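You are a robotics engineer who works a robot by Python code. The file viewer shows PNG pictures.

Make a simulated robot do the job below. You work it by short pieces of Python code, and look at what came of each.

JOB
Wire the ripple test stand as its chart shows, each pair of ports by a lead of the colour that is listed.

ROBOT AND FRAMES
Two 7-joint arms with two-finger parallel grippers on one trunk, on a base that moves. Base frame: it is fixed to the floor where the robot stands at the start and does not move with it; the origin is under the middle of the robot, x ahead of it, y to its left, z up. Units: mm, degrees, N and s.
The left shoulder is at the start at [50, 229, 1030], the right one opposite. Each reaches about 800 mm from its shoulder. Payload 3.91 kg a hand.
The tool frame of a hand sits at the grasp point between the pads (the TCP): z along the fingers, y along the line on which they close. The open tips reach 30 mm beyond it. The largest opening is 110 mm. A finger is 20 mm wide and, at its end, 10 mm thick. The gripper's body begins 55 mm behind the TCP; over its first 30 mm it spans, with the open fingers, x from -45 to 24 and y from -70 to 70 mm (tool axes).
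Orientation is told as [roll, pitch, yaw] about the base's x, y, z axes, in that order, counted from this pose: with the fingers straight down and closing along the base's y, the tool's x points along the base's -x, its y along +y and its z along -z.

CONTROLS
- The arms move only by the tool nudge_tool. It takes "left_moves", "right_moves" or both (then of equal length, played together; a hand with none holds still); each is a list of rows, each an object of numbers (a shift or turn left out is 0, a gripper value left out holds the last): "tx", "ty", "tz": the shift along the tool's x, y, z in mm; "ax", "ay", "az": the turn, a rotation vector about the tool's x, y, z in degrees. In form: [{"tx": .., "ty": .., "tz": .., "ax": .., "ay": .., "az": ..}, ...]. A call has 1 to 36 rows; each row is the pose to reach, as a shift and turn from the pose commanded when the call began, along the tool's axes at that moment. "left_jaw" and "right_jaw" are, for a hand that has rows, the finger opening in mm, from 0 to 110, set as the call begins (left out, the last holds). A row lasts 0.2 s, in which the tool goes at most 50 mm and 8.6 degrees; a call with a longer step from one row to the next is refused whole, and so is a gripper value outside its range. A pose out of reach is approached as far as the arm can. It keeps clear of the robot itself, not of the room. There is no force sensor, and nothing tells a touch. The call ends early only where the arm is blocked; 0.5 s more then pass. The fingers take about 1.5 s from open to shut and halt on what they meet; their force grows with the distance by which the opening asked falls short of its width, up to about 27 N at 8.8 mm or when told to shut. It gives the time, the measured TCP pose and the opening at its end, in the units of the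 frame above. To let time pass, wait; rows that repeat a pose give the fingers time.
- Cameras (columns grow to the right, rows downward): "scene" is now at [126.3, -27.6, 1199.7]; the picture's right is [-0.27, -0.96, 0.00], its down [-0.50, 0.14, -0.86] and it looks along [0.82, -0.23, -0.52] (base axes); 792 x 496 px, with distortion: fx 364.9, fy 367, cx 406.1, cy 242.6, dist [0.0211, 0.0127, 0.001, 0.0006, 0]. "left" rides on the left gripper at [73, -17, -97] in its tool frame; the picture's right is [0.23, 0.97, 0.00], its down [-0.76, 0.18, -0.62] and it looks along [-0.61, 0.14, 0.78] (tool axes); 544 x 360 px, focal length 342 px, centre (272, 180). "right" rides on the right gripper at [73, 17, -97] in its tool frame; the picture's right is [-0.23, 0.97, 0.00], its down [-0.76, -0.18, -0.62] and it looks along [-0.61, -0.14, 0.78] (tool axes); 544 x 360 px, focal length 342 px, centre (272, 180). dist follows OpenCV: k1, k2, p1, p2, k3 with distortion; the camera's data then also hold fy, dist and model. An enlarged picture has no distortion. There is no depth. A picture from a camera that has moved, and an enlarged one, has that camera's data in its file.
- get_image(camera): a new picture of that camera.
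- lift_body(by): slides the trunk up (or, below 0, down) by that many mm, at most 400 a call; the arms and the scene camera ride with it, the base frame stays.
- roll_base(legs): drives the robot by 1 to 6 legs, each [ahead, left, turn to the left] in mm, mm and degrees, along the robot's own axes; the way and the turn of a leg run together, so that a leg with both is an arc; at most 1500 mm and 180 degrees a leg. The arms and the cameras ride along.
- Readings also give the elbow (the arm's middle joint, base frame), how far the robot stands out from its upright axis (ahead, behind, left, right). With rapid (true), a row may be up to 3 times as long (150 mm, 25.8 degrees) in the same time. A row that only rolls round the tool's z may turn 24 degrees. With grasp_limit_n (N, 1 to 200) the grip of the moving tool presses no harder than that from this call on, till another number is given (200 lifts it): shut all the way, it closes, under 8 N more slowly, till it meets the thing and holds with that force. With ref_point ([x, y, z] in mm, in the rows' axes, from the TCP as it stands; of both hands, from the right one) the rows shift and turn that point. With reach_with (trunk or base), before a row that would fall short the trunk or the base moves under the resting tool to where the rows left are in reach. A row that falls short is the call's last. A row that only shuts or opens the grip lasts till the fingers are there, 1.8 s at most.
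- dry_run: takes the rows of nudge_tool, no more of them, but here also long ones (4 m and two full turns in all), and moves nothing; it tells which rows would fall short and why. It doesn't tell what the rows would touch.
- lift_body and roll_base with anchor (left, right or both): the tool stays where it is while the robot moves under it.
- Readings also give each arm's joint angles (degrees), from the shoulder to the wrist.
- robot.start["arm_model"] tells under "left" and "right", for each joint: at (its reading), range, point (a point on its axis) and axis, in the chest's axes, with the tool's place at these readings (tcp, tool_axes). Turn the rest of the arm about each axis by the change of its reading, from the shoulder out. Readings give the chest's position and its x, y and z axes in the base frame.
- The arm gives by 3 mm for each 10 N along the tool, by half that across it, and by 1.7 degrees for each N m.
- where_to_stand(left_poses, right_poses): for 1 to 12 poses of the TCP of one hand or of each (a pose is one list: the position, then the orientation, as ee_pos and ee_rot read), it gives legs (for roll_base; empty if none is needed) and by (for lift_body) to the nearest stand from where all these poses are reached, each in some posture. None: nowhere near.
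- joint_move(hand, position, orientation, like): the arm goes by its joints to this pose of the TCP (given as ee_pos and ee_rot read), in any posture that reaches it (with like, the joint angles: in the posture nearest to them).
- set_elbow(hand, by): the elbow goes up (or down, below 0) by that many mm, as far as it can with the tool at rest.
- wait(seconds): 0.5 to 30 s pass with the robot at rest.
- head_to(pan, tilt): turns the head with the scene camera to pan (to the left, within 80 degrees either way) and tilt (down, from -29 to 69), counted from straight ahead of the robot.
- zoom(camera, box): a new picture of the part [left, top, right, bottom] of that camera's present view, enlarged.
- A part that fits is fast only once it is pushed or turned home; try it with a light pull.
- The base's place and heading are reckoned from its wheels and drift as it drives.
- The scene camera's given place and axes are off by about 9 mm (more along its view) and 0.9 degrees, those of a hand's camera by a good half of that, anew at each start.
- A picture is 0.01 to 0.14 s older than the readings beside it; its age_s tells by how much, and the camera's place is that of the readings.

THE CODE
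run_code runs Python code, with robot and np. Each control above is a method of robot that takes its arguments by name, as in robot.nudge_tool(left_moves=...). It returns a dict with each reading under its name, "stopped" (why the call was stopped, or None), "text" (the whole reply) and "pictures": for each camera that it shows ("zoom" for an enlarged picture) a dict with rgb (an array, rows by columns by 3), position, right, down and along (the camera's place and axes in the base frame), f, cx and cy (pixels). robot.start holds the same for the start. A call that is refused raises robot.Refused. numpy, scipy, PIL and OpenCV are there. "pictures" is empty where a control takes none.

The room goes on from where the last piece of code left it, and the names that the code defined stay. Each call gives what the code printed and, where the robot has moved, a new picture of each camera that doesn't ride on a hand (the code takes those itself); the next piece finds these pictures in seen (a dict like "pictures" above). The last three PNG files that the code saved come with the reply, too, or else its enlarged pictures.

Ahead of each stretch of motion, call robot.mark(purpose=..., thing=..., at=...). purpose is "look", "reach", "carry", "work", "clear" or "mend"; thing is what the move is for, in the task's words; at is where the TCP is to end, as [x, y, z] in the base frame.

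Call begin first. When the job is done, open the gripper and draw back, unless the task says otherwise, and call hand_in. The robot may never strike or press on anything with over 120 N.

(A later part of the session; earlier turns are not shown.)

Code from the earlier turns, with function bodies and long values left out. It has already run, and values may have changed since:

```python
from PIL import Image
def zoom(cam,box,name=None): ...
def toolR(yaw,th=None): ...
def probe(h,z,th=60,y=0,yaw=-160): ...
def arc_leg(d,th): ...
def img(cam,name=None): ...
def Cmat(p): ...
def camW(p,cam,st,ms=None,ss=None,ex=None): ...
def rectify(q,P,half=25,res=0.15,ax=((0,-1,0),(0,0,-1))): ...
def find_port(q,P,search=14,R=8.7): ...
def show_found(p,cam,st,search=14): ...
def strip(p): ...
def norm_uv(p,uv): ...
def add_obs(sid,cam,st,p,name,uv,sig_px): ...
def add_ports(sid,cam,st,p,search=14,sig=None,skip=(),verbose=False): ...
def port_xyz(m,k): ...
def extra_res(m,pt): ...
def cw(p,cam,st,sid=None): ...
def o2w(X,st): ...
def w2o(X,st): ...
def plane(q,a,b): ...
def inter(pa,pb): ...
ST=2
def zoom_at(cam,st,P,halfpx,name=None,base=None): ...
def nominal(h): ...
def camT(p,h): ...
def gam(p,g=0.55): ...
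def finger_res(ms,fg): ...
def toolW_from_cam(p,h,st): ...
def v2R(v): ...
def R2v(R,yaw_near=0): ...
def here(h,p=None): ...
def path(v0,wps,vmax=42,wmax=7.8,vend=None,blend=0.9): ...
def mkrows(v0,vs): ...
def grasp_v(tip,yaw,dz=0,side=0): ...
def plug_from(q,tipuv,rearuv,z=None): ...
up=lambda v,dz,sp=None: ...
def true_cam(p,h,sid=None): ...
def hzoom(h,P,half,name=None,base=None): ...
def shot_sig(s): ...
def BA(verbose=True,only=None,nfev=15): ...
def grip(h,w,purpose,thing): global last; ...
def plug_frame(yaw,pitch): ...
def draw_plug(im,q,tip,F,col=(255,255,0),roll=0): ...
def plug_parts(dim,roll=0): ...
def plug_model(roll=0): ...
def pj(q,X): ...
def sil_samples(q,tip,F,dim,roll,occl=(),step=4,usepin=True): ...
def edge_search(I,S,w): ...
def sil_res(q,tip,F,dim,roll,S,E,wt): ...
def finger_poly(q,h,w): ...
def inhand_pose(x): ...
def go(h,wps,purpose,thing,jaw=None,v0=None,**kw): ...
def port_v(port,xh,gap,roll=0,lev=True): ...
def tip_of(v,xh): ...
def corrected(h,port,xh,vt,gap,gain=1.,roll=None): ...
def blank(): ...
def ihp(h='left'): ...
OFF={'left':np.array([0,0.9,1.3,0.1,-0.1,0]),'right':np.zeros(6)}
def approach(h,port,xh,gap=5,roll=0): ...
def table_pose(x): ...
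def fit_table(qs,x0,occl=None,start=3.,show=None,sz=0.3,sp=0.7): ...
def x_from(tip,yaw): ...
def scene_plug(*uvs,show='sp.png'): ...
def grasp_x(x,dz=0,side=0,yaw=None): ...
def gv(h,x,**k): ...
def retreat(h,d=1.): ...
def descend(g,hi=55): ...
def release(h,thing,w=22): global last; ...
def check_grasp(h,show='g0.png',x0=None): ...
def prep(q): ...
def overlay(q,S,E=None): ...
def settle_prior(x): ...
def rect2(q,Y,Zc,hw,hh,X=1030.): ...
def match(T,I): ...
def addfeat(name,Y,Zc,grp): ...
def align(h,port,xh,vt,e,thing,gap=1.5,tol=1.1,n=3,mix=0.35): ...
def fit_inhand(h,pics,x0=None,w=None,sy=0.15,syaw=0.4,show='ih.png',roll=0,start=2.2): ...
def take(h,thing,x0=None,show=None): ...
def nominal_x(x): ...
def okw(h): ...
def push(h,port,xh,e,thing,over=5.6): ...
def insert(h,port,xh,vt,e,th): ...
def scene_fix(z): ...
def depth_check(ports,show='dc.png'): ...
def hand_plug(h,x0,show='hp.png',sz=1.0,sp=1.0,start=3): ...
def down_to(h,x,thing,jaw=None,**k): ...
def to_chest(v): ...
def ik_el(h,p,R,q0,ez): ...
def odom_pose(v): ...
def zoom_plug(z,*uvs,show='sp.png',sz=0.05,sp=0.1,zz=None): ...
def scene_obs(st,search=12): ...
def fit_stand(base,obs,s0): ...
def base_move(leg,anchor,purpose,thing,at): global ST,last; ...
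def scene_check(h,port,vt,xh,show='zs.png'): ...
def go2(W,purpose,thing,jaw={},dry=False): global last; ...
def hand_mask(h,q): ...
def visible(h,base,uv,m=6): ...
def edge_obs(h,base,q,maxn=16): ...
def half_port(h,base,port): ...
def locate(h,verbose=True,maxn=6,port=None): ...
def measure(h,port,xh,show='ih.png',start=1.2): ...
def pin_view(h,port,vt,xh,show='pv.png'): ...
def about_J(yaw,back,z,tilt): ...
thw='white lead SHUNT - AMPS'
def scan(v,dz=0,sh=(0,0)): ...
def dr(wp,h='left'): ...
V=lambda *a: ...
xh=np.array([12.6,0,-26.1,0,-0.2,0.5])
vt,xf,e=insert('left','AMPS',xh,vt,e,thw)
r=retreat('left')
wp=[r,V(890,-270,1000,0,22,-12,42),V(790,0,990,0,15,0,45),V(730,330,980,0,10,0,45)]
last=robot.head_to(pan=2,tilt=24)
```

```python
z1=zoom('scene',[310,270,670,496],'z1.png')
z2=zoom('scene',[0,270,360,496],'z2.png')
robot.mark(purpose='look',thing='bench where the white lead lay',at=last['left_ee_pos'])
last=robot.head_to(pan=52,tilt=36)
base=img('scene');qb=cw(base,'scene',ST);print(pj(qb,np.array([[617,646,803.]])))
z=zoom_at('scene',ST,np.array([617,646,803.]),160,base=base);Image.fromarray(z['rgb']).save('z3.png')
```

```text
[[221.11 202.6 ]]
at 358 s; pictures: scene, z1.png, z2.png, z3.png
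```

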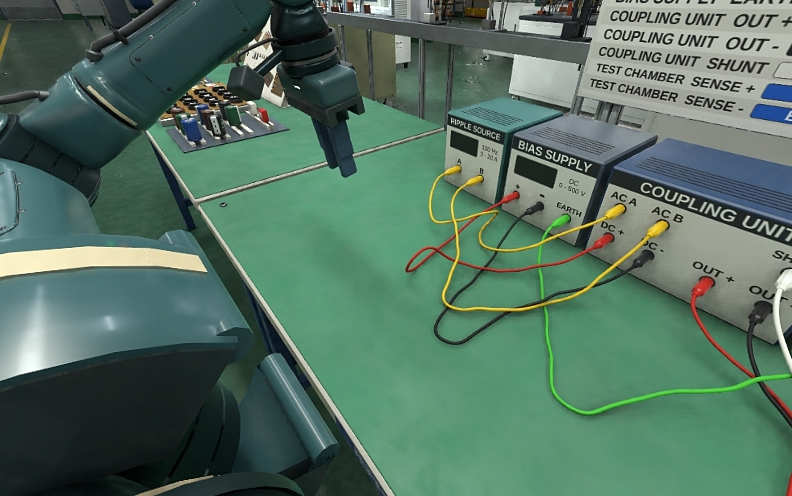

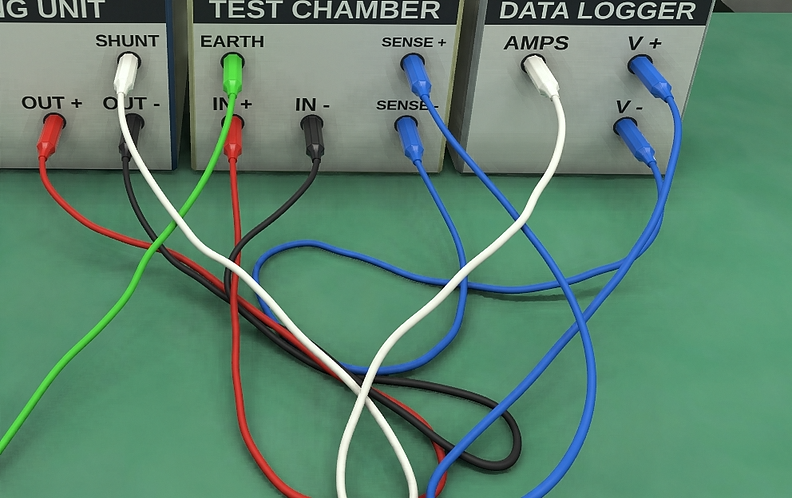

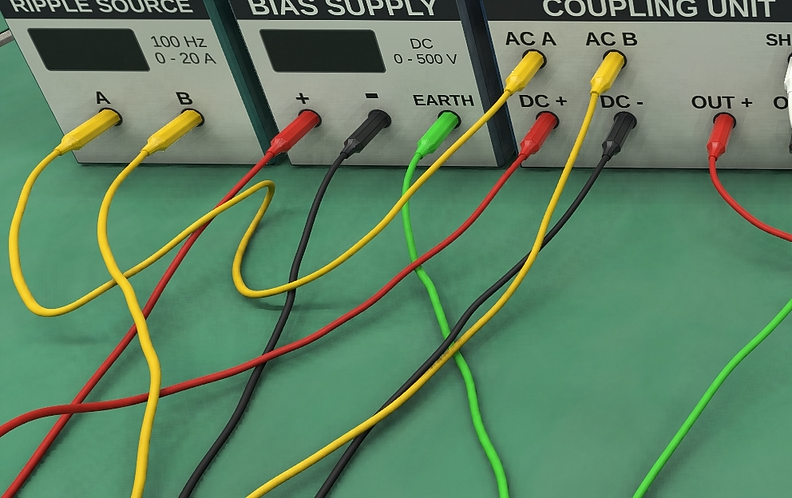

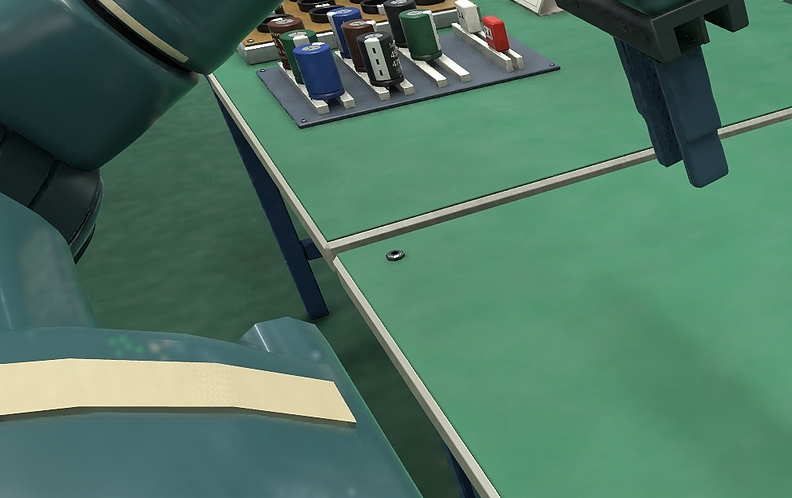

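Request:
hand_in()

```text
Handed in.
```

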